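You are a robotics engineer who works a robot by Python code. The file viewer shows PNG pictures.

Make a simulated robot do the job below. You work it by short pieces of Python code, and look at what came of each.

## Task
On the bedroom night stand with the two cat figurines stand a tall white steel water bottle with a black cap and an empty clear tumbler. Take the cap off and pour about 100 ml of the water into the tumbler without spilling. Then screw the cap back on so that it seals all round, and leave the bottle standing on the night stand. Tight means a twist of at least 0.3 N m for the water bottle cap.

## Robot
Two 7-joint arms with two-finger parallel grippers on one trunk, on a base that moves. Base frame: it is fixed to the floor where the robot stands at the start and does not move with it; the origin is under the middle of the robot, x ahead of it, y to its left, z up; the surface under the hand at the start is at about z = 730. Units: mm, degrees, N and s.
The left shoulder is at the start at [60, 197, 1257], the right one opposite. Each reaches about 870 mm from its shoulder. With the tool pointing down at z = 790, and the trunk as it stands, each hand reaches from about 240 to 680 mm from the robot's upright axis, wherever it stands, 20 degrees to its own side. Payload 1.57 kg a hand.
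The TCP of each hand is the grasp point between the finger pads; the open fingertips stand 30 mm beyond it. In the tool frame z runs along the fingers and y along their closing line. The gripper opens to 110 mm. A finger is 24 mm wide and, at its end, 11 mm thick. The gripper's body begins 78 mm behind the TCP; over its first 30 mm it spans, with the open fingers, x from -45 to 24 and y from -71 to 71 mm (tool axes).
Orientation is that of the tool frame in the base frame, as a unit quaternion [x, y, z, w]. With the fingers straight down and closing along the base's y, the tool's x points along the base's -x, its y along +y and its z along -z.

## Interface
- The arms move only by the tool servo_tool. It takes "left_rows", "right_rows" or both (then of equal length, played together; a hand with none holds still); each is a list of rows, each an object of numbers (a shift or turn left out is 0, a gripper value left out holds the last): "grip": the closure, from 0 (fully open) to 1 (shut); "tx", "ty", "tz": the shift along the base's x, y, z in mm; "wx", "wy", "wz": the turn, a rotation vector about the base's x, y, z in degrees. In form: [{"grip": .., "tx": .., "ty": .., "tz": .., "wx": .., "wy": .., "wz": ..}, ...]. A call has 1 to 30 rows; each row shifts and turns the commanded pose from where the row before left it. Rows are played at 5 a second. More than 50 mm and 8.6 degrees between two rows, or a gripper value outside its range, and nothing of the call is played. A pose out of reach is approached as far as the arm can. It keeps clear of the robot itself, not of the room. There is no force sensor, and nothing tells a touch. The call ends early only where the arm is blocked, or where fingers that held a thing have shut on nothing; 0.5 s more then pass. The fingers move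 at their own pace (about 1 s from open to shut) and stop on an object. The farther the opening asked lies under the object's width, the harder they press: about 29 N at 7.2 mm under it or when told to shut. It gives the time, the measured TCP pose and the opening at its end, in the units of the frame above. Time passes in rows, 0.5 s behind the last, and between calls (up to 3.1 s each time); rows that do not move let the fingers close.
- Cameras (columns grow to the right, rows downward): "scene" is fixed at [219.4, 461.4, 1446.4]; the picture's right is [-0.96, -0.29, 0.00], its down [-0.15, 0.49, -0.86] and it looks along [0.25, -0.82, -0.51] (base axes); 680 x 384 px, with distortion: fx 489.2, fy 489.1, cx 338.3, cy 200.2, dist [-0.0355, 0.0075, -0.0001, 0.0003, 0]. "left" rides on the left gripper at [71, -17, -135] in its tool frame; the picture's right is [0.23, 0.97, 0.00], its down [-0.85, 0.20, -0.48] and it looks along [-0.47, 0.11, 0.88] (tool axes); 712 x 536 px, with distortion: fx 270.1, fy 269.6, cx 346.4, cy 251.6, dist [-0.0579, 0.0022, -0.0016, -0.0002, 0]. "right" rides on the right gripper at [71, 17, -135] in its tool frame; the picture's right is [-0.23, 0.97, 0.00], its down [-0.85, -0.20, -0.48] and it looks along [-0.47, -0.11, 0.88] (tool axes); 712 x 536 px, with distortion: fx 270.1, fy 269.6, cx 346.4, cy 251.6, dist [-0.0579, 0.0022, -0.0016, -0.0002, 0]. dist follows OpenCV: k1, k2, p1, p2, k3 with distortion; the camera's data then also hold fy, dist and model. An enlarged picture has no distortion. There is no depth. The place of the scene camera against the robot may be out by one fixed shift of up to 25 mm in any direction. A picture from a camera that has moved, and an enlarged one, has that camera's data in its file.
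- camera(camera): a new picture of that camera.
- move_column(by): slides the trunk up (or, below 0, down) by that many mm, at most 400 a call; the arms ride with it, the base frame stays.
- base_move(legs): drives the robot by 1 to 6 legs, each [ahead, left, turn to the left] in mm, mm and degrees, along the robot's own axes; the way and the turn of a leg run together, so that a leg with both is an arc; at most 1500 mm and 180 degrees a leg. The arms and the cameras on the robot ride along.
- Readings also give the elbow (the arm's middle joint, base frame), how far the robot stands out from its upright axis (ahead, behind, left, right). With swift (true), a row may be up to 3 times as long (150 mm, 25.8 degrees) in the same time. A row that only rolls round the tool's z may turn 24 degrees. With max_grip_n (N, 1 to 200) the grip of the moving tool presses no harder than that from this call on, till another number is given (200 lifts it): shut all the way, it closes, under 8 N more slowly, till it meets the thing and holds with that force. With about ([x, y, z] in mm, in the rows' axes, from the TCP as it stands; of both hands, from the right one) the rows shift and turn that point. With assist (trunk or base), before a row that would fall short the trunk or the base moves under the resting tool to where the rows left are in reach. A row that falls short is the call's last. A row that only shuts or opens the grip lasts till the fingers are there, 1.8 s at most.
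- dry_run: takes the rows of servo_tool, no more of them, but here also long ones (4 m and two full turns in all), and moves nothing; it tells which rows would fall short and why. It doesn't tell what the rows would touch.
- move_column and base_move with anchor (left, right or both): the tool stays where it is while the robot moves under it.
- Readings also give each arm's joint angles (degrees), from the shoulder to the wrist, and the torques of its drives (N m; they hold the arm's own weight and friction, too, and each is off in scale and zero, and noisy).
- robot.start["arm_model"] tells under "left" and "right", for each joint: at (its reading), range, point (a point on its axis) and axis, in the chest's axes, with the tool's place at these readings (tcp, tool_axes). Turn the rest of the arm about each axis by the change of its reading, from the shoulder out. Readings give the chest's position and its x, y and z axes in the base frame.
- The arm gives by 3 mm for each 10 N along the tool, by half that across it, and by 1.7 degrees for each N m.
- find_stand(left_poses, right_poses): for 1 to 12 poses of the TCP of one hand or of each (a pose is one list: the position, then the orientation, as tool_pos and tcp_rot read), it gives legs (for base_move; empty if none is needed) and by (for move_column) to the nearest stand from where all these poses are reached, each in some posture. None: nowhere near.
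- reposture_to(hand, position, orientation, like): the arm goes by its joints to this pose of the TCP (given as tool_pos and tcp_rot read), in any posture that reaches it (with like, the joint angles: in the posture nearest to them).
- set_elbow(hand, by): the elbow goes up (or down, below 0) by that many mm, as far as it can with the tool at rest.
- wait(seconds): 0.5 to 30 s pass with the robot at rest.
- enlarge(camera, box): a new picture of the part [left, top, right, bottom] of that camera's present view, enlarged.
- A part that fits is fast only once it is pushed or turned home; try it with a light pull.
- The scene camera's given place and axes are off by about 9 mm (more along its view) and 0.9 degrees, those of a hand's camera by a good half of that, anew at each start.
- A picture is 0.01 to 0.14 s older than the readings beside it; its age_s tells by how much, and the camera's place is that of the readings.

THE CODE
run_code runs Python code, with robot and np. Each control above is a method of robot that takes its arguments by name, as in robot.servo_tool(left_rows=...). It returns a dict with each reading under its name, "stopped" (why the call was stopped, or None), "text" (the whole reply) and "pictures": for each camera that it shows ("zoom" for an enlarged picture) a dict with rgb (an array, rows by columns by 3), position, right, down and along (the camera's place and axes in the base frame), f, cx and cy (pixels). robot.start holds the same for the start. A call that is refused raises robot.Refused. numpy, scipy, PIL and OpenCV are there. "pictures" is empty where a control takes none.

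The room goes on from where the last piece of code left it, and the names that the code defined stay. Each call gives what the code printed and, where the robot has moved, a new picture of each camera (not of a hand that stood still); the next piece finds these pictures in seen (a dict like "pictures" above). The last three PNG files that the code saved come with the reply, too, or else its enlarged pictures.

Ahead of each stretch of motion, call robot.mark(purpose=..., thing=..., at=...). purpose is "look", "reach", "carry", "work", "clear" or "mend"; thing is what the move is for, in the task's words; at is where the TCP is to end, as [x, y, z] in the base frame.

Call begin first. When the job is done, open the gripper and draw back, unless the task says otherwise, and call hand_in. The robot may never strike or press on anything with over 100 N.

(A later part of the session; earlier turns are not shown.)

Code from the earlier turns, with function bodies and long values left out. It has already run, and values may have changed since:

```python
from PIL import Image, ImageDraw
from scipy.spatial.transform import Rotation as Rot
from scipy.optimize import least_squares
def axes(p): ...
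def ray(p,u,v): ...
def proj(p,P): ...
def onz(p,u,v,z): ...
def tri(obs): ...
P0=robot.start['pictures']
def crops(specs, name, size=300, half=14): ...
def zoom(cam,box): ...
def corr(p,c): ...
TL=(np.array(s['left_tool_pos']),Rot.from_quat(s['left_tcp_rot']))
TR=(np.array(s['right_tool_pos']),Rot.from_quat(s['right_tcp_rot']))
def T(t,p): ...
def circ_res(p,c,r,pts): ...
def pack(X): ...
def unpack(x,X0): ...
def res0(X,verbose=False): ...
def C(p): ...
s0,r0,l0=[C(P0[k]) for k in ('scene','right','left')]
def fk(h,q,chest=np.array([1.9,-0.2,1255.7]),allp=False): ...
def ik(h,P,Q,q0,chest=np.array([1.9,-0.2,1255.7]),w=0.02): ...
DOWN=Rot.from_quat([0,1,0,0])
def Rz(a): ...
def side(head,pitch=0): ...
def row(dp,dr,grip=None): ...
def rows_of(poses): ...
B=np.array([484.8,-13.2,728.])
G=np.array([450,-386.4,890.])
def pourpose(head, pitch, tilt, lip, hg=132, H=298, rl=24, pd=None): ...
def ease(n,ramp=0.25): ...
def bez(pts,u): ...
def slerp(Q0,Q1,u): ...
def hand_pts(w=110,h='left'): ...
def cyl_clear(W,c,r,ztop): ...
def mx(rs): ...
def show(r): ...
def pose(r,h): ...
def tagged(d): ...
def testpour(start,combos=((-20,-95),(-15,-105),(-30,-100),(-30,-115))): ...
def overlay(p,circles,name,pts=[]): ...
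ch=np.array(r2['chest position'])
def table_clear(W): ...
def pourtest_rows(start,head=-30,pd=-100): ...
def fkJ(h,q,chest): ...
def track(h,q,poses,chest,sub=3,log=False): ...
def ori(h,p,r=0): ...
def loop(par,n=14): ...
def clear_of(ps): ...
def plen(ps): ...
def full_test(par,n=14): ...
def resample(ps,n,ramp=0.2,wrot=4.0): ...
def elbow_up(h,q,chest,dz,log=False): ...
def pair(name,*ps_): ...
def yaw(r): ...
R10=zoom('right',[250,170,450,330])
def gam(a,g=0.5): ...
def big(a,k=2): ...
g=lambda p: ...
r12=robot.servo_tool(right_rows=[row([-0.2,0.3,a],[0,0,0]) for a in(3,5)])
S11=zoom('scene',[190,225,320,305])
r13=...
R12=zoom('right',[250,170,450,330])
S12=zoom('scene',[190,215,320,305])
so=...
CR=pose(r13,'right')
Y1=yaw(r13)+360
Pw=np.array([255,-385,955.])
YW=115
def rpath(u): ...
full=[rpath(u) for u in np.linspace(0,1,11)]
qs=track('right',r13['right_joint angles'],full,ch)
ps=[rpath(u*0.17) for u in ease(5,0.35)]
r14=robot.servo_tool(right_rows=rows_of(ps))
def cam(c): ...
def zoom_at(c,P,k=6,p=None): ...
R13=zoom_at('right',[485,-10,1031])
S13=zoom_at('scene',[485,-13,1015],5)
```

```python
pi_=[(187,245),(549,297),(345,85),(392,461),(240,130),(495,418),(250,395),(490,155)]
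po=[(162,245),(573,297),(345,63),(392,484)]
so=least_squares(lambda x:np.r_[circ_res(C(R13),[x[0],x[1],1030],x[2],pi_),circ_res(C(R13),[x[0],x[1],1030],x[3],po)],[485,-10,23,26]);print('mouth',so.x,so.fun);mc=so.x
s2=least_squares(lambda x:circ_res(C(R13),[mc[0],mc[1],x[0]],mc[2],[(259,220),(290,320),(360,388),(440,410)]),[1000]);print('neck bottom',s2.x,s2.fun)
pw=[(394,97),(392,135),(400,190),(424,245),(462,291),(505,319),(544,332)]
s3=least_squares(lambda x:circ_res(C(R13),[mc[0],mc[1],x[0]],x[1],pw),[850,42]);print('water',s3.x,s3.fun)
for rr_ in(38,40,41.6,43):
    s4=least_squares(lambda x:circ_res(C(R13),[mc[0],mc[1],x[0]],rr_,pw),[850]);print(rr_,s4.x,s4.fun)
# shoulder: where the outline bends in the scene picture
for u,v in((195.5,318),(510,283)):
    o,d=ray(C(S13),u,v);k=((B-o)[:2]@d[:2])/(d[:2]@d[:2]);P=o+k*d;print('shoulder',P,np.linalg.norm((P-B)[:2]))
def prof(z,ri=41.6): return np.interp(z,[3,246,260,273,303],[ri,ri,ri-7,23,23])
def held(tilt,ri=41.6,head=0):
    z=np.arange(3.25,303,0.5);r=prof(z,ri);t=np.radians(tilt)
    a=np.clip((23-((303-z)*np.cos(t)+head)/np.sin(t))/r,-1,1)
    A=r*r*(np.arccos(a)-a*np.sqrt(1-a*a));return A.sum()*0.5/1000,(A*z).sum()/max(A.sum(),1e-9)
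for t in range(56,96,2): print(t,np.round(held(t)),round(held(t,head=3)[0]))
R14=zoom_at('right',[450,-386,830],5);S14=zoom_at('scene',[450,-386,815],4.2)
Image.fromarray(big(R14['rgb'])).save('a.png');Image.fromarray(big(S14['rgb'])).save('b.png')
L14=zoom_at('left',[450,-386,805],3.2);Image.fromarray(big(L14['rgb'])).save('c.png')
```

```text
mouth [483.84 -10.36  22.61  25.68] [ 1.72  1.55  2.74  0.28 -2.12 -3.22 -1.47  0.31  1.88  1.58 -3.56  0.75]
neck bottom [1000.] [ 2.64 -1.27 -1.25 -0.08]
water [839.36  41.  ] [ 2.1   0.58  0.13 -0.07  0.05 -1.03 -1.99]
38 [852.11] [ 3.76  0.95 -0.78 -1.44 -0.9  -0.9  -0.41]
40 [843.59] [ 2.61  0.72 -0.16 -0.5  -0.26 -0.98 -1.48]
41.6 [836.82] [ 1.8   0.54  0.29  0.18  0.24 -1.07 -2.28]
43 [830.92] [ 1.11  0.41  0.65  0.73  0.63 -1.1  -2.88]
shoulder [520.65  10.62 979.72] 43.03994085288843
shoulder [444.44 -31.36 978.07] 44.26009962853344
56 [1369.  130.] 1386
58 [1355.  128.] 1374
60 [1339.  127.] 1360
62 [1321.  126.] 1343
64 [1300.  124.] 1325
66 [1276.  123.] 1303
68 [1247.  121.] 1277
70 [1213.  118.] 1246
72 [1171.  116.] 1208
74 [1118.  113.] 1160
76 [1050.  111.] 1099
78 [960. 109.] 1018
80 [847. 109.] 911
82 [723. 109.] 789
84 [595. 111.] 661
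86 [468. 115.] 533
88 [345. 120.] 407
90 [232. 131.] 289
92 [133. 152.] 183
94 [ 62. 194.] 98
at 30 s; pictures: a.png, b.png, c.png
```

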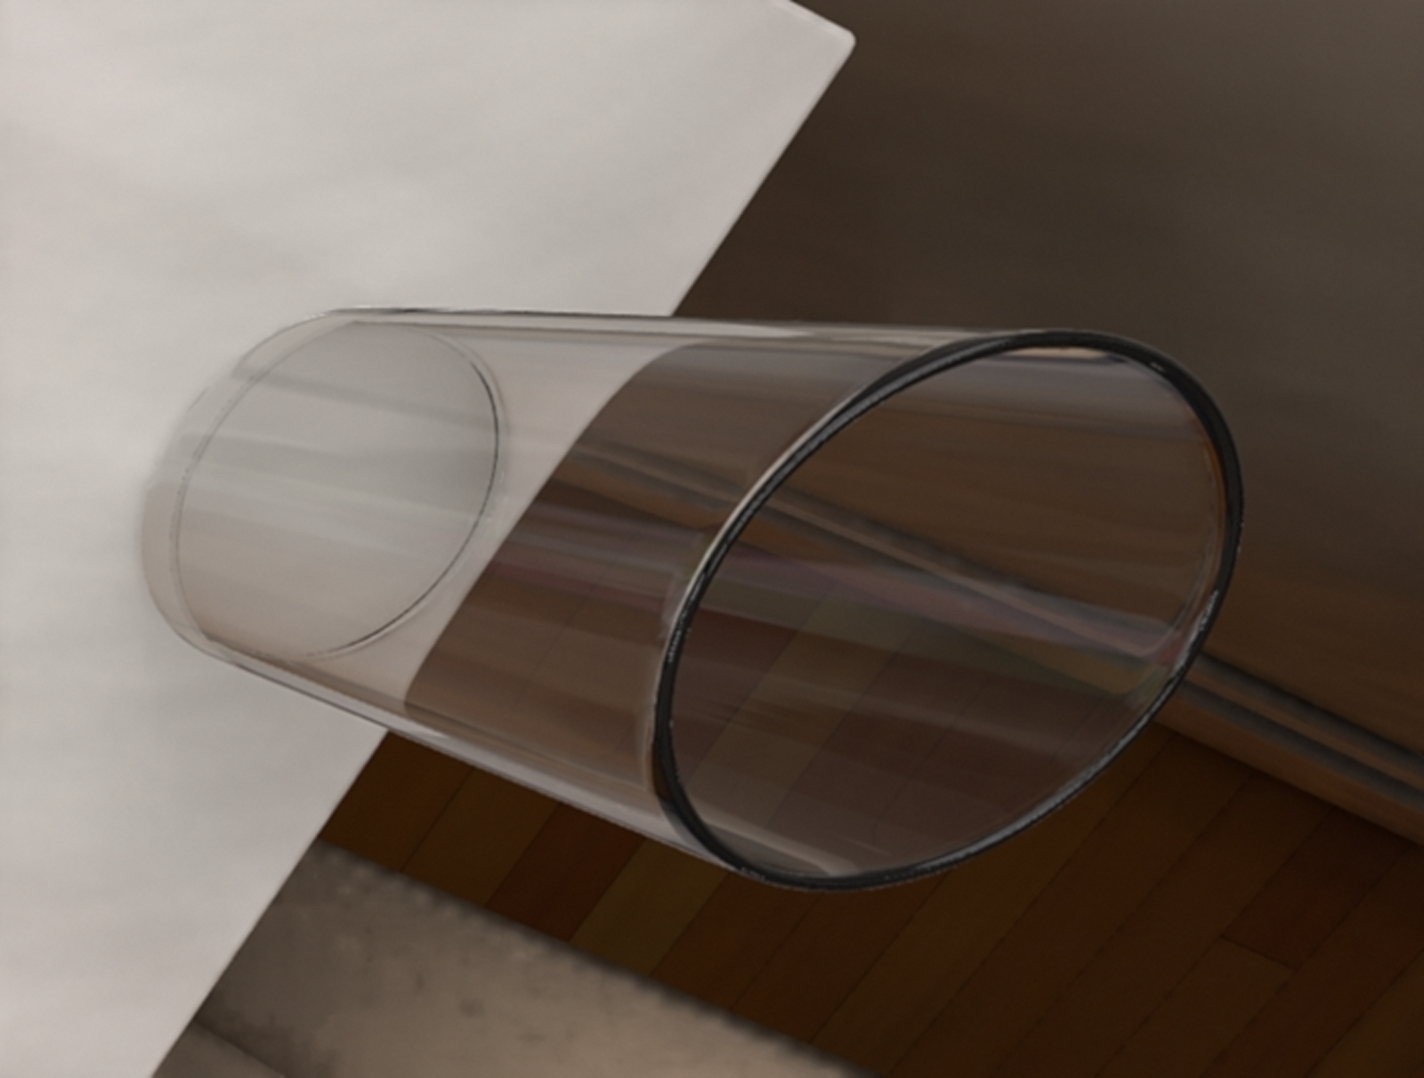

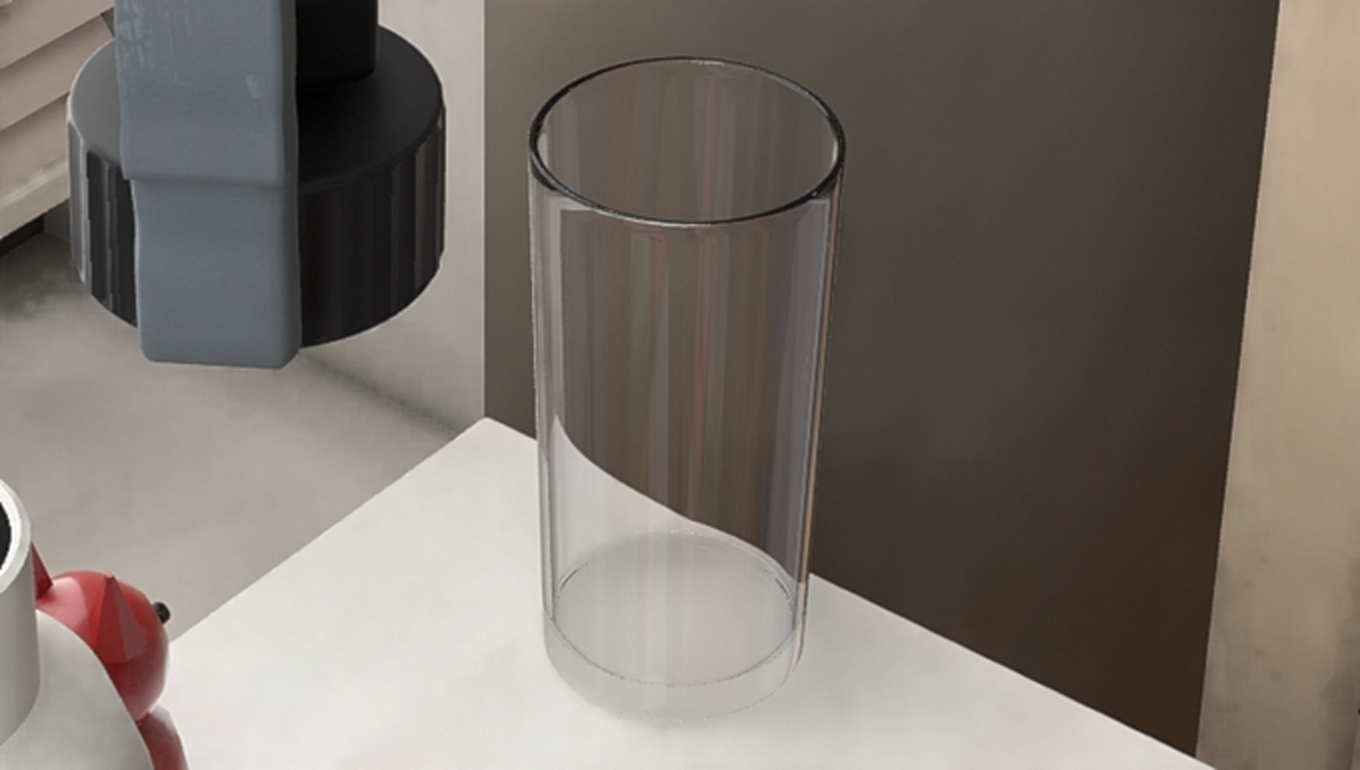

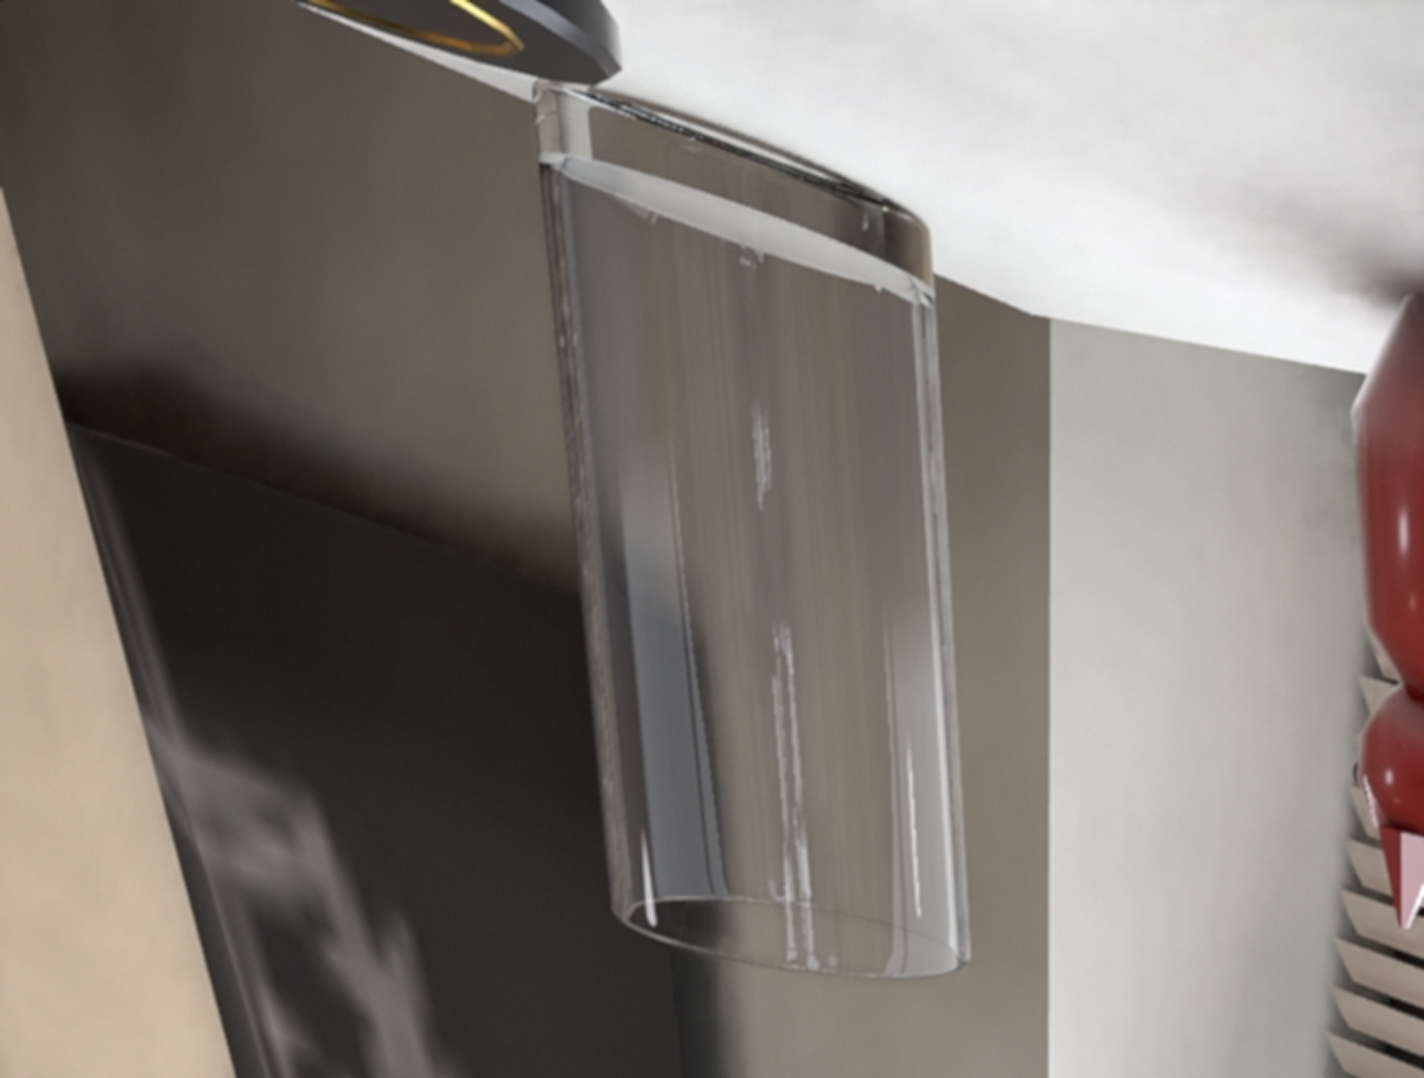

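```python
def sil(p,u,v,c):
    o,d=ray(C(p),u,v);k=((np.array(c)-o)[:2]@d[:2])/(d[:2]@d[:2]);P=o+k*d;return P
for nm,p,a,b in(('L floor',L14,(541,160),(935,298)),('L rim',L14,(612,915),(971,960)),('L base',L14,(534,88),(928,220)),('S floor',S14,(544,608),(807,612)),('S rim',S14,(528,140),(846,143)),('S rim in',S14,(538,140),(836,143)),('S floor in',S14,(552,608),(797,612))):
    Pa,Pb=sil(p,a[0]/2,a[1]/2,G),sil(p,b[0]/2,b[1]/2,G);print(nm,round(np.linalg.norm((Pa-Pb)[:2])/2,2),(Pa+Pb)/2)
HB=303-130.7   # mouth above the left TCP
def pp(tilt,up,back=5,head=-25,pd=-105):
    d=np.array([np.cos(np.radians(pd)),np.sin(np.radians(pd)),0])
    return pourpose(head,0,tilt,G-d*back+[0,0,up],hg=130.7,H=303,rl=25.7,pd=pd)
BP=np.array([[-(z-130.7),r*np.cos(a),r*np.sin(a)] for z,r in[(z,44.3) for z in np.linspace(0,251,12)]+[(258,40),(266,34),(274,25.7),(288,25.7),(303,25.7)] for a in np.linspace(0,2*np.pi,24,endpoint=False)])
HPl=hand_pts(86);HPr=np.r_[hand_pts(59),[[30*np.cos(a),30*np.sin(a),35] for a in np.linspace(0,6.28,12)]]
def clearL(t):
    Wb=T(t,BP);W=np.r_[Wb,T(t,HPl)]
    return np.array([table_clear(W),cyl_clear(W,[552,-242],30,850),cyl_clear(W,[550,-144],30,845),cyl_clear(W,[377,-234],38,750),cyl_clear(W,G,40.5,890)])
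CL=pose(r14,'left');CR=pose(r14,'right');PL0=CL
def sm(u): u=np.clip(u,0,1);return u*u*(3-2*u)
TE=74;end=pp(TE,45)
def lpath(u):
    hd=-52+27*sm(u/0.9-0.05);Q=pp(TE*np.clip((u-0.2)/0.8,0,1)**1.3,0,head=hd,pd=hd-80)[1]
    return bez([PL0[0],PL0[0]+[0,0,75],[455,-120,935],end[0]],u),Q*slerp(side(-52).inv()*PL0[1],Rot.identity(),0)
pl=resample([lpath(u) for u in np.linspace(0,1,61)],25,0.3);pl=[pl[0]]*4+pl
Pw=np.array([262,-385,960.]);Y2=yaw(r14)+360
def rpath(u): return (bez([CR[0],[385,-140,1100],[280,-365,1085],Pw],u),Rz((YW-Y2)*u)*CR[1])
pr=resample([rpath(u) for u in np.linspace(0,1,41)],20,0.25);pr=pr+[pr[-1]]*9
qs=track('left',r14['left_joint angles'],pl,ch)
hb0,hb1=np.array([321,-520.]),np.array([246,-484.])
for a,b,q in list(zip(pl[1:],pr[1:],qs))[::2]:
    pts=fk('left',q,ch,True)[2];fa=np.array([pts[3]+(pts[5]-pts[3])*k for k in np.linspace(0,1,8)])
    Wl=np.r_[T(a,BP),T(a,HPl)];Wr=T(b,HPr)
    print(a[0].round(),clearL(a).round(),'hands',round(np.linalg.norm(Wl[:,None]-Wr[None],axis=2).min()),'forearm',round(np.linalg.norm(fa[:,None]-Wr[None],axis=2).min()-55),'headb',round(min(cyl_clear(Wr,hb0+(hb1-hb0)*k,1,1005) for k in np.linspace(0,1,9))),q.round())
rl,rr=rows_of(pl),rows_of(pr);print(mx(rl),mx(rr))
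print(robot.dry_run(left_rows=rl+rows_of([pl[-1],pp(88,22)]),right_rows=rr+[row([0,0,0],[0,0,0])])['text'])
def fakecam(t,h='right'):
    p=dict(P0[h]);t0=TR if h=='right' else TL;D=t[1]*t0[1].inv()
    p['position']=t[0]+D.apply(p['position']-t0[0])
    for k in('right','down','along'): p[k]=D.apply(p[k])
    return C(p)
print(proj(fakecam(pr[-1]),np.array([G+[0,0,-150],G,G+[0,0,70]])))
```

```text
L floor 35.21 [ 448.35 -383.97  744.4 ]
L rim 39.77 [ 448.03 -383.27  891.38]
L base 34.57 [ 448.05 -384.11  731.88]
S floor 35.29 [ 449.07 -385.16  741.26]
S rim 39.74 [ 449.68 -384.6   890.21]
S rim in 37.25 [ 449.73 -384.82  890.07]
S floor in 32.88 [ 449.37 -385.28  741.09]
[486. -13. 859.] [  0. 163.  72. 164. 272.] hands 35 forearm 230 headb 404 [ 26. 106.  24.  91. -77. -70. -22.]
[486. -13. 859.] [  0. 163.  72. 164. 272.] hands 48 forearm 241 headb 387 [ 26. 106.  24.  91. -77. -70. -22.]
[486. -13. 860.] [  2. 163.  71. 164. 272.] hands 73 forearm 267 headb 350 [ 26. 106.  24.  92. -77. -70. -22.]
[485. -15. 873.] [ 14. 162.  70. 162. 270.] hands 117 forearm 298 headb 296 [ 27. 104.  25.  95. -76. -70. -24.]
[483. -24. 894.] [ 36. 154.  63. 153. 259.] hands 148 forearm 315 headb 240 [ 27. 102.  27. 101. -72. -69. -29.]
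[480. -42. 910.] [ 47. 142.  52. 152. 241.] hands 169 forearm 323 headb 181 [ 27. 102.  30. 106. -64. -70. -43.]
[477. -64. 919.] [ 53. 124.  41. 153. 217.] hands 168 forearm 323 headb 127 [ 23. 103.  34. 110. -54. -74. -60.]
[475. -88. 924.] [ 58. 105.  31. 153. 193.] hands 157 forearm 307 headb 87 [ 18. 104.  38. 111. -44. -79. -75.]
[ 475. -112.  925.] [ 64.  85.  23. 143. 171.] hands 139 forearm 279 headb 72 [ 12. 106.  42. 109. -35. -84. -88.]
[ 476. -137.  924.] [ 71.  67.  12. 126. 135.] hands 117 forearm 243 headb 63 [  5. 108.  46. 106. -28. -88. -99.]
[ 480. -162.  922.] [ 80.  49.   3. 113.  95.] hands 106 forearm 206 headb 62 [  -1.  108.   50.  101.  -20.  -90. -109.]
[ 486. -186.  918.] [ 90.  32.   0. 104.  59.] hands 100 forearm 174 headb 62 [  -8.  108.   52.   95.  -14.  -91. -117.]
[ 491. -202.  915.] [98. 21. -3. 99. 34.] hands 101 forearm 155 headb 62 [ -12.  108.   53.   90.  -11.  -90. -123.]
[ 495. -212.  913.] [104.  15.  -4.  97.  21.] hands 107 forearm 144 headb 62 [ -14.  108.   54.   87.   -9.  -89. -126.]
[ 496. -215.  912.] [106.  12.  -3.  96.  16.] hands 110 forearm 140 headb 62 [ -15.  108.   54.   86.   -8.  -89. -128.]
(np.float64(13.076807189408926), np.float64(5.135569006818295)) (np.float64(28.951784828946366), np.float64(5.3277126005333715))
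every row is in reach
[[198.2  143.7 ]
 [110.26 167.34]
 [ 23.82 193.05]]
at 30 s; pictures: scene
```

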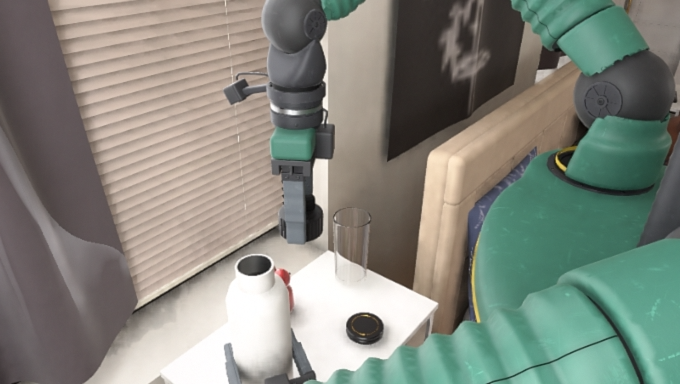

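```python
G=np.array([449.,-384.8,890.5])
def pp(tilt,up,back=5,head=-21,pd=-95):
    d=np.array([np.cos(np.radians(pd)),np.sin(np.radians(pd)),0])
    return pourpose(head,0,tilt,G-d*back+[0,0,up],hg=130.7,H=303,rl=25.7,pd=pd)
QOFF=side(-52).inv()*PL0[1];print(np.degrees(QOFF.as_rotvec()))
TE=77;end=pp(TE,48)
def lpath(u):
    hd=-52+31*sm(u/0.95-0.05);Q=pp(TE*np.clip((u-0.2)/0.8,0,1)**1.2,0,head=hd,pd=hd-74)[1]
    return bez([PL0[0],PL0[0]+[-5,0,85],[440,-110,950],end[0]],u),Q*QOFF
pl=resample([lpath(u) for u in np.linspace(0,1,61)],25,0.3);pl=[pl[0]]*4+pl
qs=track('left',r14['left_joint angles'],pl,ch)
for a,b,q in list(zip(pl[1:],pr[1:],qs))[::2]+[(pp(t,h),pr[-1],ik('left',*pp(t,h),qs[-1],ch)[0]) for t,h in((82,26),(84,22),(88,22))]:
    pts=fk('left',q,ch,True)[2];fa=np.array([pts[3]+(pts[5]-pts[3])*k for k in np.linspace(0,1,8)])
    Wl=np.r_[T(a,BP),T(a,HPl)];Wr=T(b,HPr)
    print(a[0].round(),clearL(a).round(),'hands',round(np.linalg.norm(Wl[:,None]-Wr[None],axis=2).min()),'forearm',round(np.linalg.norm(fa[:,None]-Wr[None],axis=2).min()-55),q.round())
rl=rows_of(pl);print(mx(rl),rl[0])
print(robot.dry_run(left_rows=rl+rows_of([pl[-1],pp(84,22)]),right_rows=rr+[row([0,0,0],[0,0,0])])['text'])
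for dx in(-10,-20,-30): print(dx,robot.dry_run(left_rows=rl[4:]+rows_of([pl[-1],pp(84,22),(pp(88,22)[0]+[dx,0,0],pp(88,22)[1])]))['text'])
```

```text
[-0.1  -0.04 -0.07]
[486. -13. 859.] [  0. 163.  72. 164. 270.] hands 35 forearm 230 [ 26. 106.  24.  91. -77. -70. -22.]
[486. -13. 859.] [  0. 163.  72. 164. 270.] hands 48 forearm 241 [ 26. 106.  24.  91. -77. -70. -22.]
[486. -13. 860.] [  2. 163.  72. 164. 270.] hands 73 forearm 267 [ 26. 106.  24.  92. -77. -70. -22.]
[484. -14. 873.] [ 15. 163.  71. 162. 269.] hands 116 forearm 299 [ 27. 104.  24.  95. -76. -70. -24.]
[480. -22. 897.] [ 38. 157.  67. 155. 260.] hands 148 forearm 317 [ 28. 101.  26. 101. -73. -69. -29.]
[474. -37. 915.] [ 52. 150.  61. 155. 245.] hands 168 forearm 327 [ 27. 100.  29. 109. -64. -70. -43.]
[468. -56. 927.] [ 61. 138.  56. 160. 224.] hands 164 forearm 323 [ 25. 100.  33. 114. -52. -74. -62.]
[463. -78. 934.] [ 69. 123.  52. 161. 202.] hands 154 forearm 306 [ 19. 101.  38. 117. -40. -80. -78.]
[ 459. -101.  937.] [ 77. 108.  48. 159. 182.] hands 137 forearm 278 [ 13. 103.  43. 117. -30. -87. -92.]
[ 457. -126.  938.] [ 86.  94.  44. 149. 145.] hands 113 forearm 238 [   6.  105.   48.  114.  -20.  -93. -103.]
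[ 457. -151.  936.] [ 96.  79.  41. 136. 105.] hands 100 forearm 195 [  -2.  106.   53.  108.  -11.  -98. -113.]
[ 459. -176.  932.] [108.  65.  38. 126.  68.] hands 94 forearm 157 [ -10.  107.   57.  101.   -4.  -99. -122.]
[ 461. -193.  928.] [117.  56.  36. 120.  42.] hands 95 forearm 132 [ -15.  107.   59.   95.    1.  -99. -128.]
[ 464. -203.  926.] [122.  51.  35. 117.  27.] hands 101 forearm 118 [ -17.  107.   59.   91.    3.  -99. -132.]
[ 465. -207.  925.] [124.  50.  35. 117.  22.] hands 96 forearm 113 [ -18.  107.   60.   90.    4.  -99. -133.]
[ 465. -206.  918.] [122.  48.  36. 113.   9.] hands 89 forearm 110 [ -20.  107.   59.   88.    6.  -99. -137.]
[ 465. -206.  920.] [124.  49.  40. 116.   9.] hands 85 forearm 107 [ -20.  106.   59.   88.    7.  -99. -139.]
[ 465. -207.  932.] [137.  52.  54. 128.  11.] hands 76 forearm 99 [ -21.  105.   60.   89.    9. -100. -143.]
(np.float64(13.961306023354949), np.float64(5.4484924239345975)) {'tx': 0.0, 'ty': 0.0, 'tz': 0.0, 'wx': 0.0, 'wy': 0.0, 'wz': 0.0}
every row is in reach
-10 every row is in reach
-20 every row is in reach
-30 every row is in reach
at 30 s; pictures: scene
```

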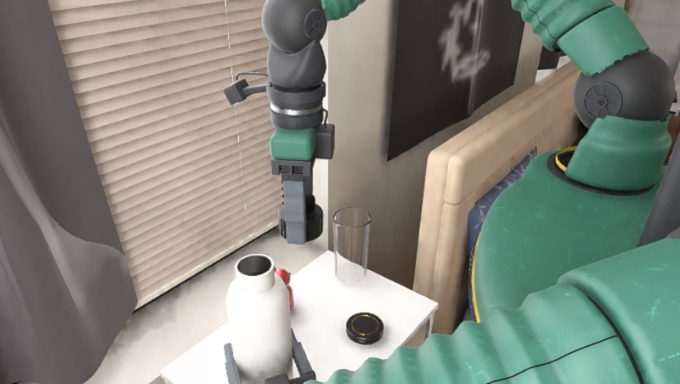

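```python
LB0=cam('left');SB0=zoom('scene',[150,240,400,384])
robot.mark(purpose='carry',thing='water bottle',at=[float(v) for v in pl[-1][0]])
r15=robot.servo_tool(left_rows=rl,right_rows=rr);show(r15)
carry_l,carry_r=pl,pr
def tilt_of(r): 
    a=pose(r,'left')[1].apply([-1,0,0]);return np.degrees(np.arccos(a[2])),np.degrees(np.arctan2(a[1],a[0]))
print(tilt_of(r15),pl[-1][0],pr[-1][0])
def mouth_pts(t,r=25.7,n=24): return T(t,np.array([[-HB,r*np.cos(a),r*np.sin(a)] for a in np.linspace(0,2*np.pi,n,endpoint=False)]))
R15=zoom('right',[0,50,270,260]);S15=zoom('scene',[250,140,470,300])
overlay(R15,[(G,39.8),([G[0],G[1],742.5],32.9)],'a.png',mouth_pts(pose(r15,'left')))
overlay(S15,[(G,39.8),([G[0],G[1],742.5],32.9)],'b.png',mouth_pts(pose(r15,'left')))
```

```text
t 36.7 stopped None chest [3.6, -3.7, 1254.7]
left [464.3, -206.6, 924.2] [0.539, 0.587, 0.336, 0.501] w 84.5 
   q [-17.4, 105.9, 59.0, 92.2, 4.2, -99.3, -132.5] 
   tau [-0.14, -18.48, 6.59, -0.86, -2.84, -1.83, -0.08] elbow [331.2, 81.9, 1152.7]
right [261.7, -386.1, 957.3] [0.842, -0.539, 0.0, 0.004] w 58.7 
   q [85.2, 42.0, 44.8, 140.4, -78.0, 29.2, -87.4] 
   tau [-0.24, -9.05, 3.24, -1.43, 0.01, 0.1, -0.02] elbow [103.7, -420.0, 1469.9]
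(np.float64(76.9268336124206), np.float64(-94.955445888384)) [ 464.57 -206.81  924.78] [ 262. -385.  960.]
at 37 s; pictures: scene, right, left, a.png, b.png
```

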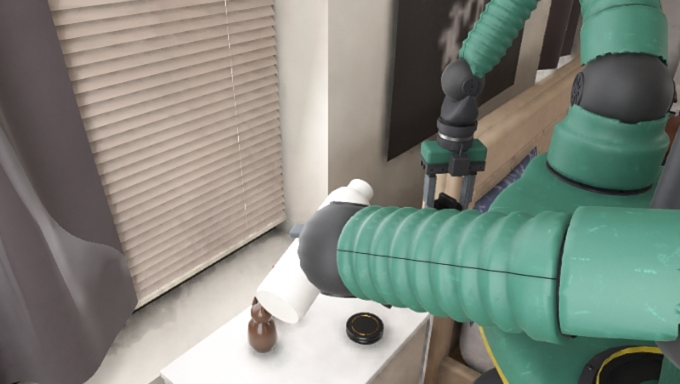

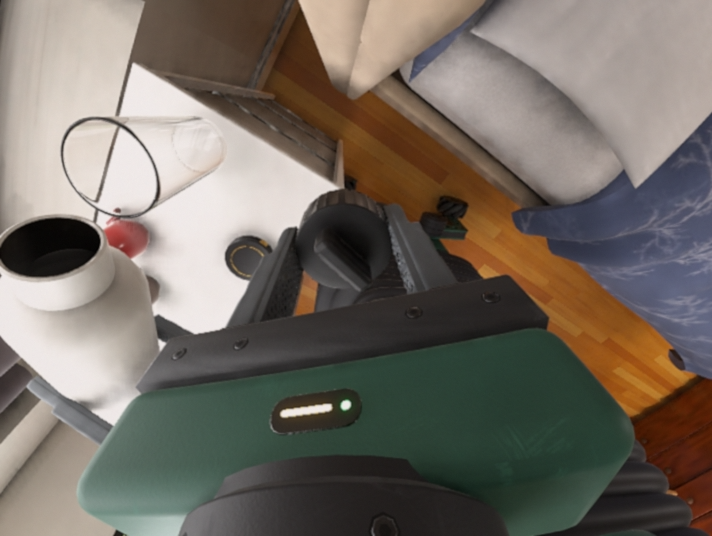

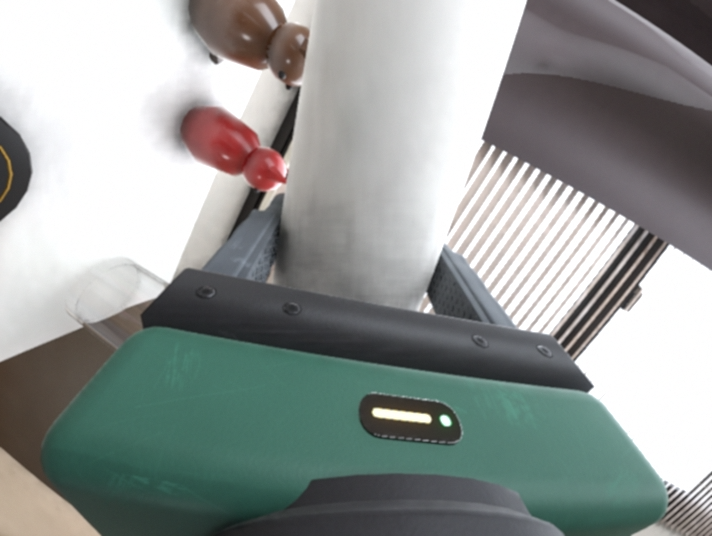

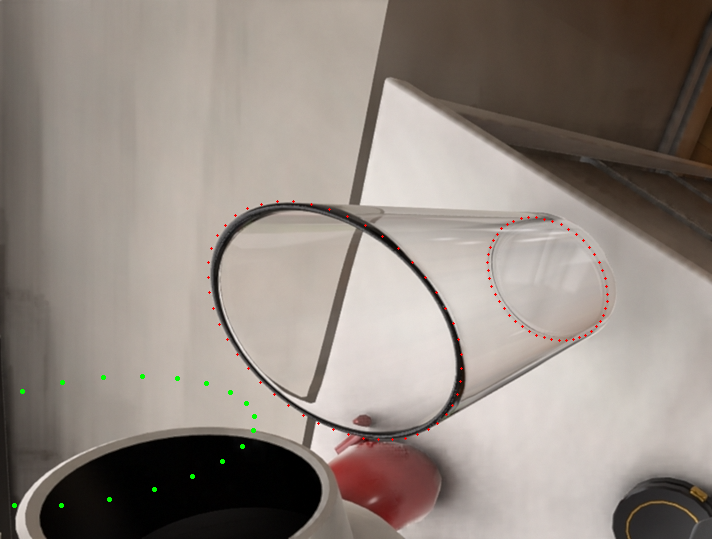

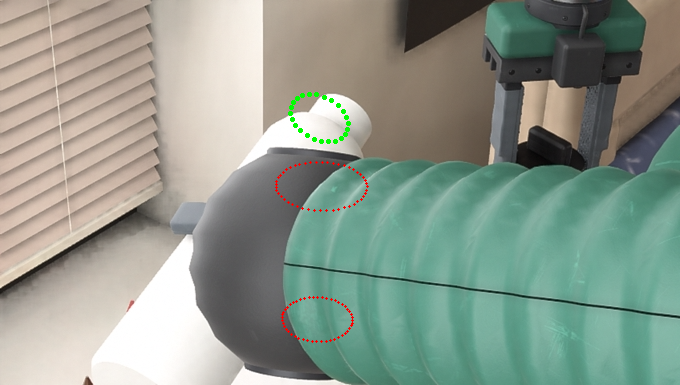

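```python
R16=zoom('right',[0,190,200,400]);S16=zoom('scene',[220,165,420,365]);L16=zoom('left',[170,0,560,320])
Image.fromarray(gam(R16['rgb'],0.6)).save('a.png');Image.fromarray(big(S16['rgb'])).save('b.png')
overlay(L16,[],'c.png',[[552.2,-241.6,819.3],[549.9,-144.3,811.3]])
```

```text
at 37 s; pictures: a.png, b.png, c.png
```

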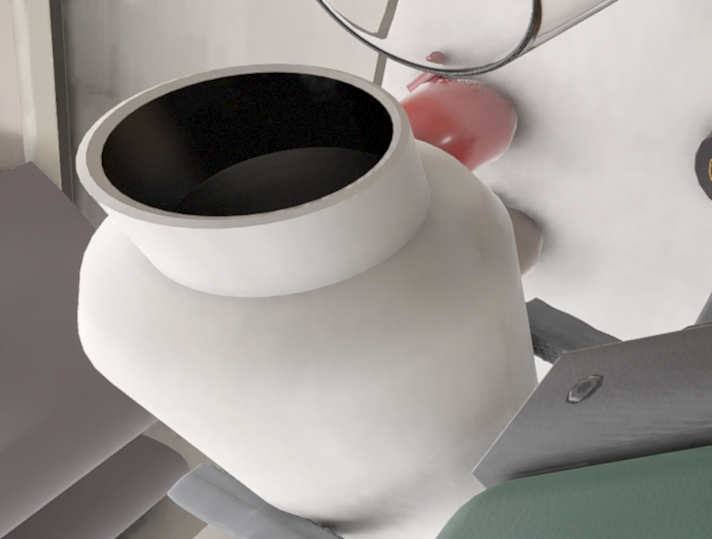

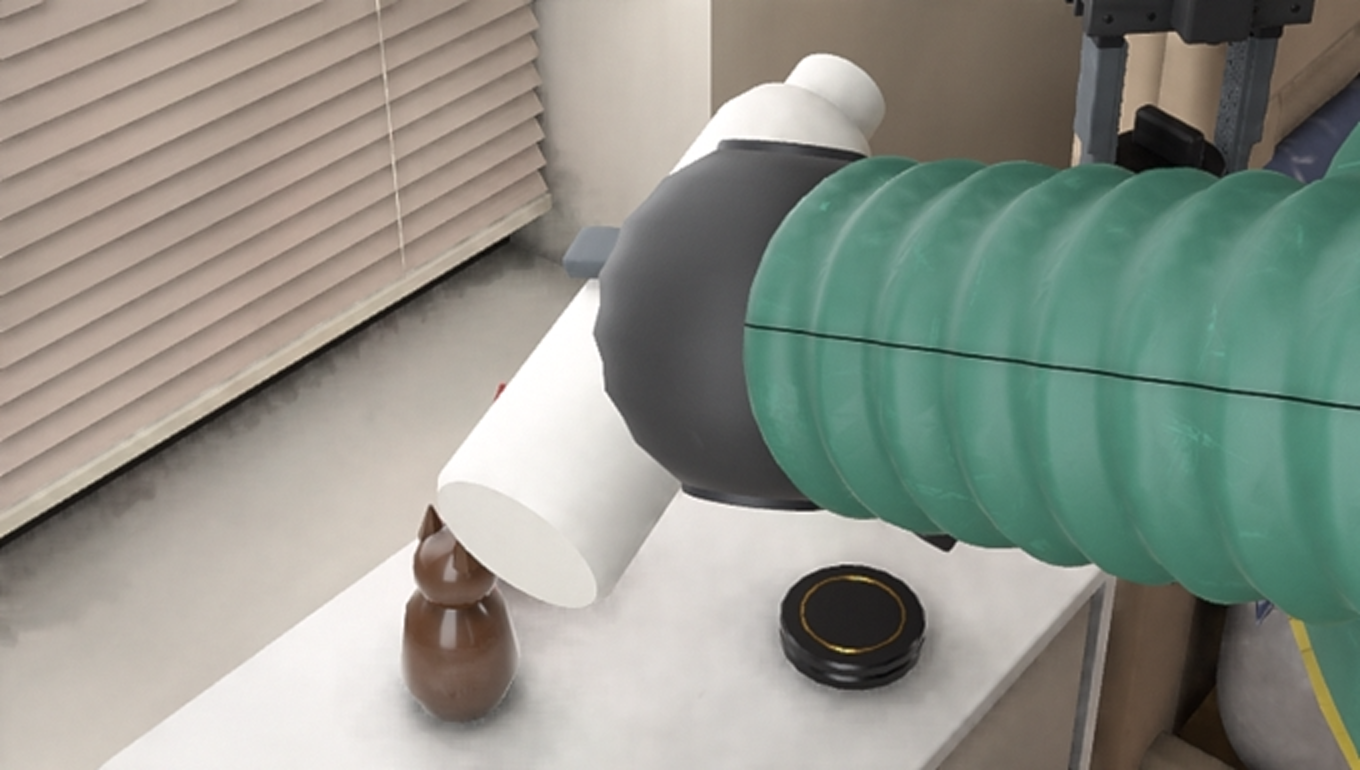

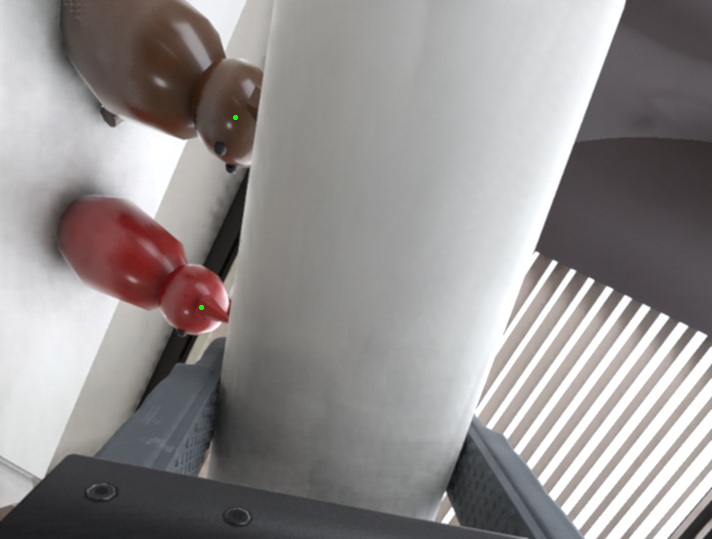

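```python
def curve_res(p,W,pts):
    Cc=proj(p,W);a,b=Cc[:-1],Cc[1:];d=b-a;n=np.linalg.norm(d,axis=1);out=[]
    for q in np.array(pts,float):
        t=np.clip(((q-a)*d).sum(1)/n**2,0,1);e=q-(a+d*t[:,None]);i=np.argmin((e**2).sum(1));out.append((d[i,0]*e[i,1]-d[i,1]*e[i,0])/n[i])
    return np.array(out)
TH=np.linspace(0,2*np.pi,121)
def ring(tb,h,r): return T(tb,np.c_[np.full(121,-(h-130.7)),r*np.cos(TH),r*np.sin(TH)])
def inhand(t,x): return (T(t,x[:3]),t[1]*Rot.from_rotvec(np.radians([0,x[3],x[4]])))
def sil_res(p,tb,pts,r=44.1):
    a=tb[1].apply([1,0,0]);out=[]
    for u,v in pts:
        o,d=ray(p,u,v);n=np.cross(d,a);out.append(abs(n@(tb[0]-o))/np.linalg.norm(n)-r)
    return np.array(out)
tl=pose(r15,'left')
silL=[(272,10),(251,170),(233,290),(210,470),(622,10),(576,143),(537,250),(478,405),(440,510)]
def fL(x): return np.r_[sil_res(C(L16),inhand(tl,np.r_[0,x]),silL)]
so=least_squares(fL,[0,0,0,0]);print('left cam now',so.x,so.fun)
so0=least_squares(lambda x:sil_res(C(LB0),inhand(PL0,np.r_[0,x]),[(313,2),(299,100),(288,175),(274,278),(551,2),(518,87),(478,178),(420,305)]),[0,0,0,0]);print('left cam before',so0.x,so0.fun)
mo=[(76,158),(413,130),(270,64),(205,227)];mi=[(101,160),(394,127),(270,72),(205,216)]
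base=np.array([(439,497),(597,588),(463,482),(572,608),(492,572),(545,518)])/2;ms=np.array([(823,54),(885,103),(862,70)])/2
def fW(x):
    tb=inhand(tl,x);return np.r_[curve_res(C(R16),ring(tb,302,25.7),mo)/4,curve_res(C(R16),ring(tb,302,22.7),mi)/4,curve_res(C(S16),ring(tb,0,42),base)/2,curve_res(C(S16),ring(tb,302,25.7),ms)/2]
sw=least_squares(fW,np.zeros(5));print('world views',sw.x,sw.fun)
tb=inhand(tl,sw.x);a=tb[1].apply([-1,0,0]);print('tilt',np.degrees(np.arccos(a[2])),'dir',np.degrees(np.arctan2(a[1],a[0])))
W=ring(tb,303,25.7);print('lip',W[np.argmin(W[:,2])])
sg=least_squares(lambda x:np.r_[circ_res(C(R15),[x[0],x[1],890],39.8,[(211,275),(465,365),(290,203),(385,440)])],[449,-385]);print('glass in right view',sg.x,sg.fun)
print('tool axes',tl[1].as_matrix().T)
```

```text
left cam now [ 2.52 -1.05 -7.56 -0.93] [-0.01 -0.2   0.32 -0.11 -0.37  0.25  0.35 -0.2  -0.04]
left cam before [-0.93 -0.63 -0.56  0.06] [ 0.19 -0.21 -0.08  0.1  -0.26  0.29  0.04 -0.08]
world views [ 1.73  2.41 -4.94 -7.56  0.11] [ 0.03 -0.36  0.15  0.1   0.18  0.43  0.16 -0.15 -1.35 -1.15 -0.6  -1.54 -1.02 -0.11  0.14 -0.9  -0.67]
tilt 75.0370243642168 dir -102.50027333367294
lip [ 423.28 -372.79  947.06]
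glass in right view [ 448.47 -384.56] [ 0.54  0.58 -0.4  -0.41]
tool axes [[ 0.08  0.97 -0.23]
 [ 0.3   0.19  0.94]
 [ 0.95 -0.15 -0.27]]
at 37 s; pictures: none, as the robot has not moved
```

```python
XB=sw.x.copy();G=np.array([448.6,-384.6,890.5])
def hand_for(tb,x):
    Q=tb[1]*Rot.from_rotvec(np.radians([0,x[3],x[4]])).inv();return (tb[0]-Q.apply(x[:3]),Q)
def clearB(t,x):
    W=np.r_[T(inhand(t,x),BP),T(t,HPl)]
    return np.array([table_clear(W),cyl_clear(W,[552,-242],22,850),cyl_clear(W,[550,-144],22,843),cyl_clear(W,[550,-144],30,800),cyl_clear(W,[377,-234],38,750),cyl_clear(W,G,40,890.5)])
CL=tl;CR=pose(r15,'right');Wr=T(CR,HPr)
for pd,dev in((-102,16),(-102,11),(-104,10),(-106,8)):
    ps=[CL]+[hand_for(pp(t,h,head=pd+90-dev,pd=pd),XB) for t,h in((81.5,28),(84,24),(88,24))]
    print(pd,dev,[clearB(p,XB).round().tolist() for p in ps[1:]],round(np.linalg.norm(T(ps[-1],HPl)[:,None]-Wr[None],axis=2).min()),robot.dry_run(left_rows=rows_of(ps+[(ps[-1][0]+[-15,0,0],ps[-1][1])]))['text'])
```

```text
-102 16 [[119.0, 32.0, 25.0, 62.0, 112.0, 10.0], [123.0, 32.0, 32.0, 70.0, 116.0, 10.0], [136.0, 35.0, 48.0, 78.0, 127.0, 12.0]] 71 every row is in reach
-102 11 [[120.0, 26.0, 25.0, 62.0, 104.0, 10.0], [124.0, 26.0, 31.0, 69.0, 108.0, 10.0], [137.0, 30.0, 48.0, 77.0, 120.0, 13.0]] 71 every row is in reach
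-104 10 [[121.0, 19.0, 21.0, 60.0, 103.0, 11.0], [125.0, 20.0, 29.0, 68.0, 108.0, 10.0], [137.0, 25.0, 46.0, 77.0, 119.0, 13.0]] 76 every row is in reach
-106 8 [[119.0, 12.0, 19.0, 59.0, 101.0, 11.0], [123.0, 12.0, 27.0, 67.0, 106.0, 10.0], [137.0, 20.0, 44.0, 77.0, 116.0, 13.0]] 81 every row is in reach
at 37 s; pictures: scene
```

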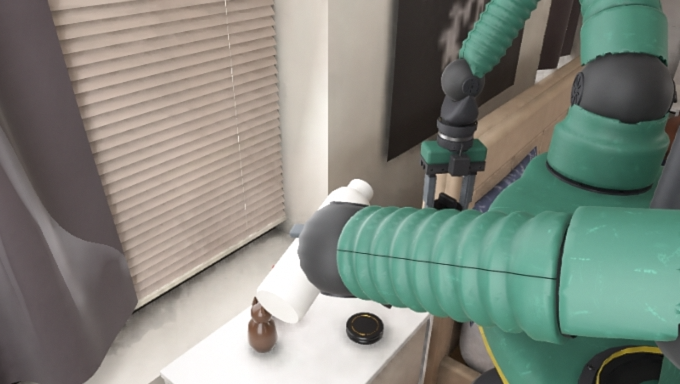

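```python
PD=-101;DEV=12
tg=hand_for(pp(81.5,29,head=PD+90-DEV,pd=PD),XB)
ps=resample([CL,tg],10,0.45);print(np.min([clearB(p,XB) for p in ps],0).round())
d=robot.dry_run(left_rows=rows_of(ps+[hand_for(pp(88,24,head=PD+90-DEV,pd=PD),XB)]))['text'];print(d);assert 'every row' in d
robot.mark(purpose='work',thing='water bottle (pour into the tumbler)',at=[float(v) for v in tg[0]])
r16=robot.servo_tool(left_rows=rows_of(ps));show(r16);print(tg[0])
def bstate(r):
    tb=inhand(pose(r,'left'),XB);a=tb[1].apply([-1,0,0]);W=ring(tb,303,25.7);lip=W[np.argmin(W[:,2])]
    print('tilt %.2f dir %.1f'%(np.degrees(np.arccos(a[2])),np.degrees(np.arctan2(a[1],a[0]))),'lip',lip);return tb,lip
tb,lip=bstate(r16)
BOXM=[0,90,170,260];BOXG=[125,100,245,190];BOXL=[45,230,185,360]
R17=zoom('right',BOXM);S17=zoom('scene',[220,165,420,365]);G0=zoom('right',BOXG);GL0=zoom('left',BOXL)
overlay(R17,[(G,39.8)],'a.png',ring(tb,302,25.7)[::5]);overlay(S17,[(G,39.8)],'b.png',np.r_[ring(tb,302,25.7)[::10],ring(tb,0,42)[::10]]);pair('c.png',G0,GL0)
```

```text
[121.  30.  28.  64. 106.  11.]
every row is in reach
t 38.8 stopped None chest [3.7, -3.9, 1255.0]
left [486.7, -210.9, 915.7] [0.544, 0.562, 0.391, 0.485] w 84.5 
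   q [-22.1, 106.6, 57.7, 82.4, 6.1, -98.1, -136.1] 
   tau [0.51, -20.49, 5.61, -1.1, -2.7, -1.79, -0.07] elbow [319.5, 58.7, 1150.7]
right [261.7, -386.4, 957.2] [0.842, -0.539, 0.0, 0.004] w 58.7 
   q [85.2, 42.0, 44.8, 140.4, -78.0, 29.2, -87.4] 
   tau [-0.4, -9.49, 3.08, -1.15, -0.05, 0.03, -0.01] elbow [103.7, -420.0, 1469.9]
[ 486.92 -211.08  916.23]
tilt 81.59 dir -101.1 lip [ 449.1  -379.47  918.72]
at 40 s; pictures: scene, left, a.png, b.png, c.png
```

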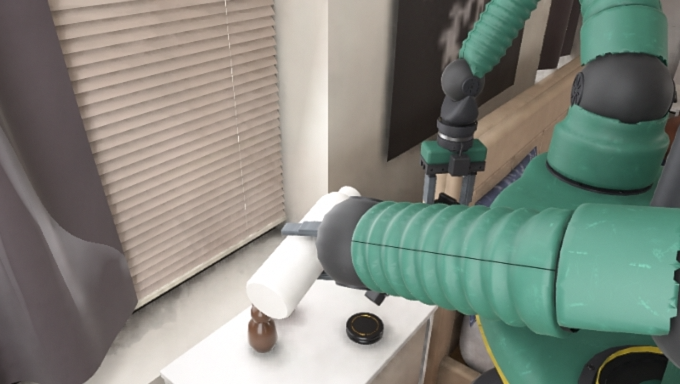

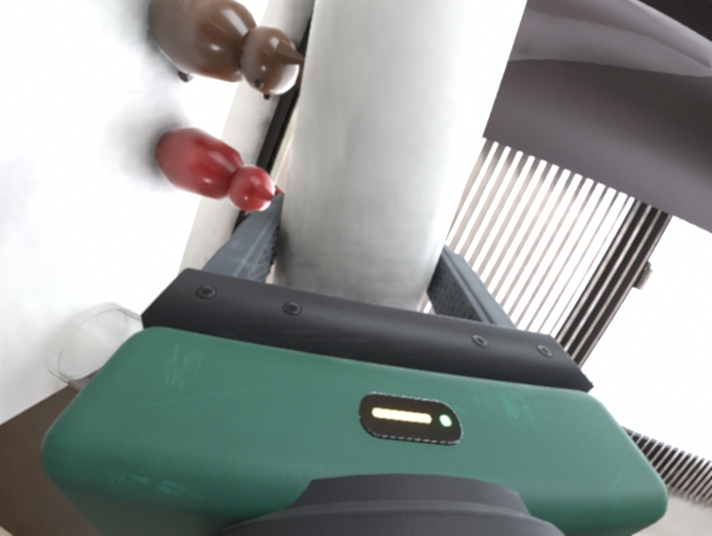

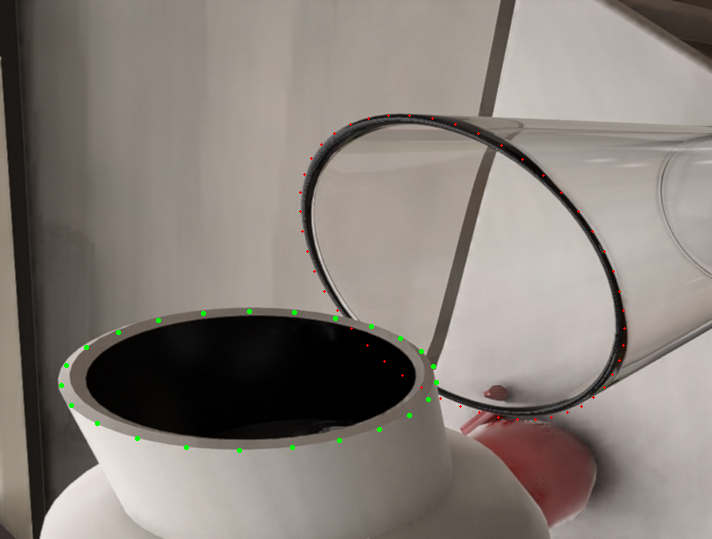

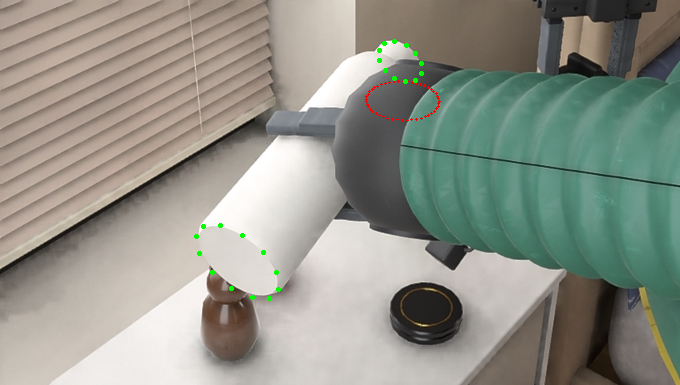

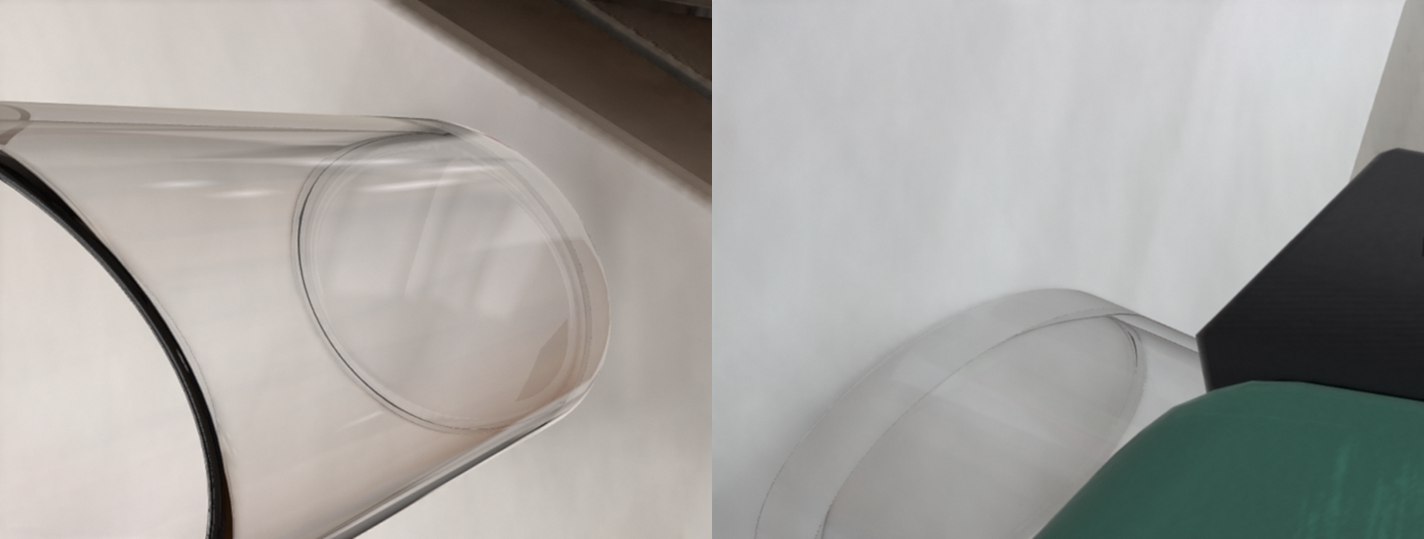

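```python
dP=np.array([np.cos(np.radians(PD)),np.sin(np.radians(PD)),0]);AX=np.cross([0,0,1],dP)
def tip(r,angs,dz=0):
    t=pose(r,'left');tb=inhand(t,XB);W=ring(tb,303,25.7);lip=W[np.argmin(W[:,2])];ps=[t]
    for a in np.cumsum(angs):
        Rr=Rot.from_rotvec(AX*np.radians(a));ps.append((lip+Rr.apply(t[0]-lip)+[0,0,dz*a/sum(angs)],Rr*t[1]))
    return robot.servo_tool(left_rows=rows_of(ps))
r17=tip(r16,[0.3,0.5,0.6,0.6,0.45,0.25],-4);print(r17['time'],r17['stopped']);tb,lip=bstate(r17)
R18=zoom('right',BOXM);G1=zoom('right',BOXG);GL1=zoom('left',[30,280,170,400])
Image.fromarray(big(gam(R18['rgb'],0.6))).save('a.png');pair('c.png',G1,GL1)
```

```text
41.0 None
tilt 84.62 dir -101.0 lip [ 449.76 -379.66  913.04]
at 42 s; pictures: scene, left, a.png, c.png
```

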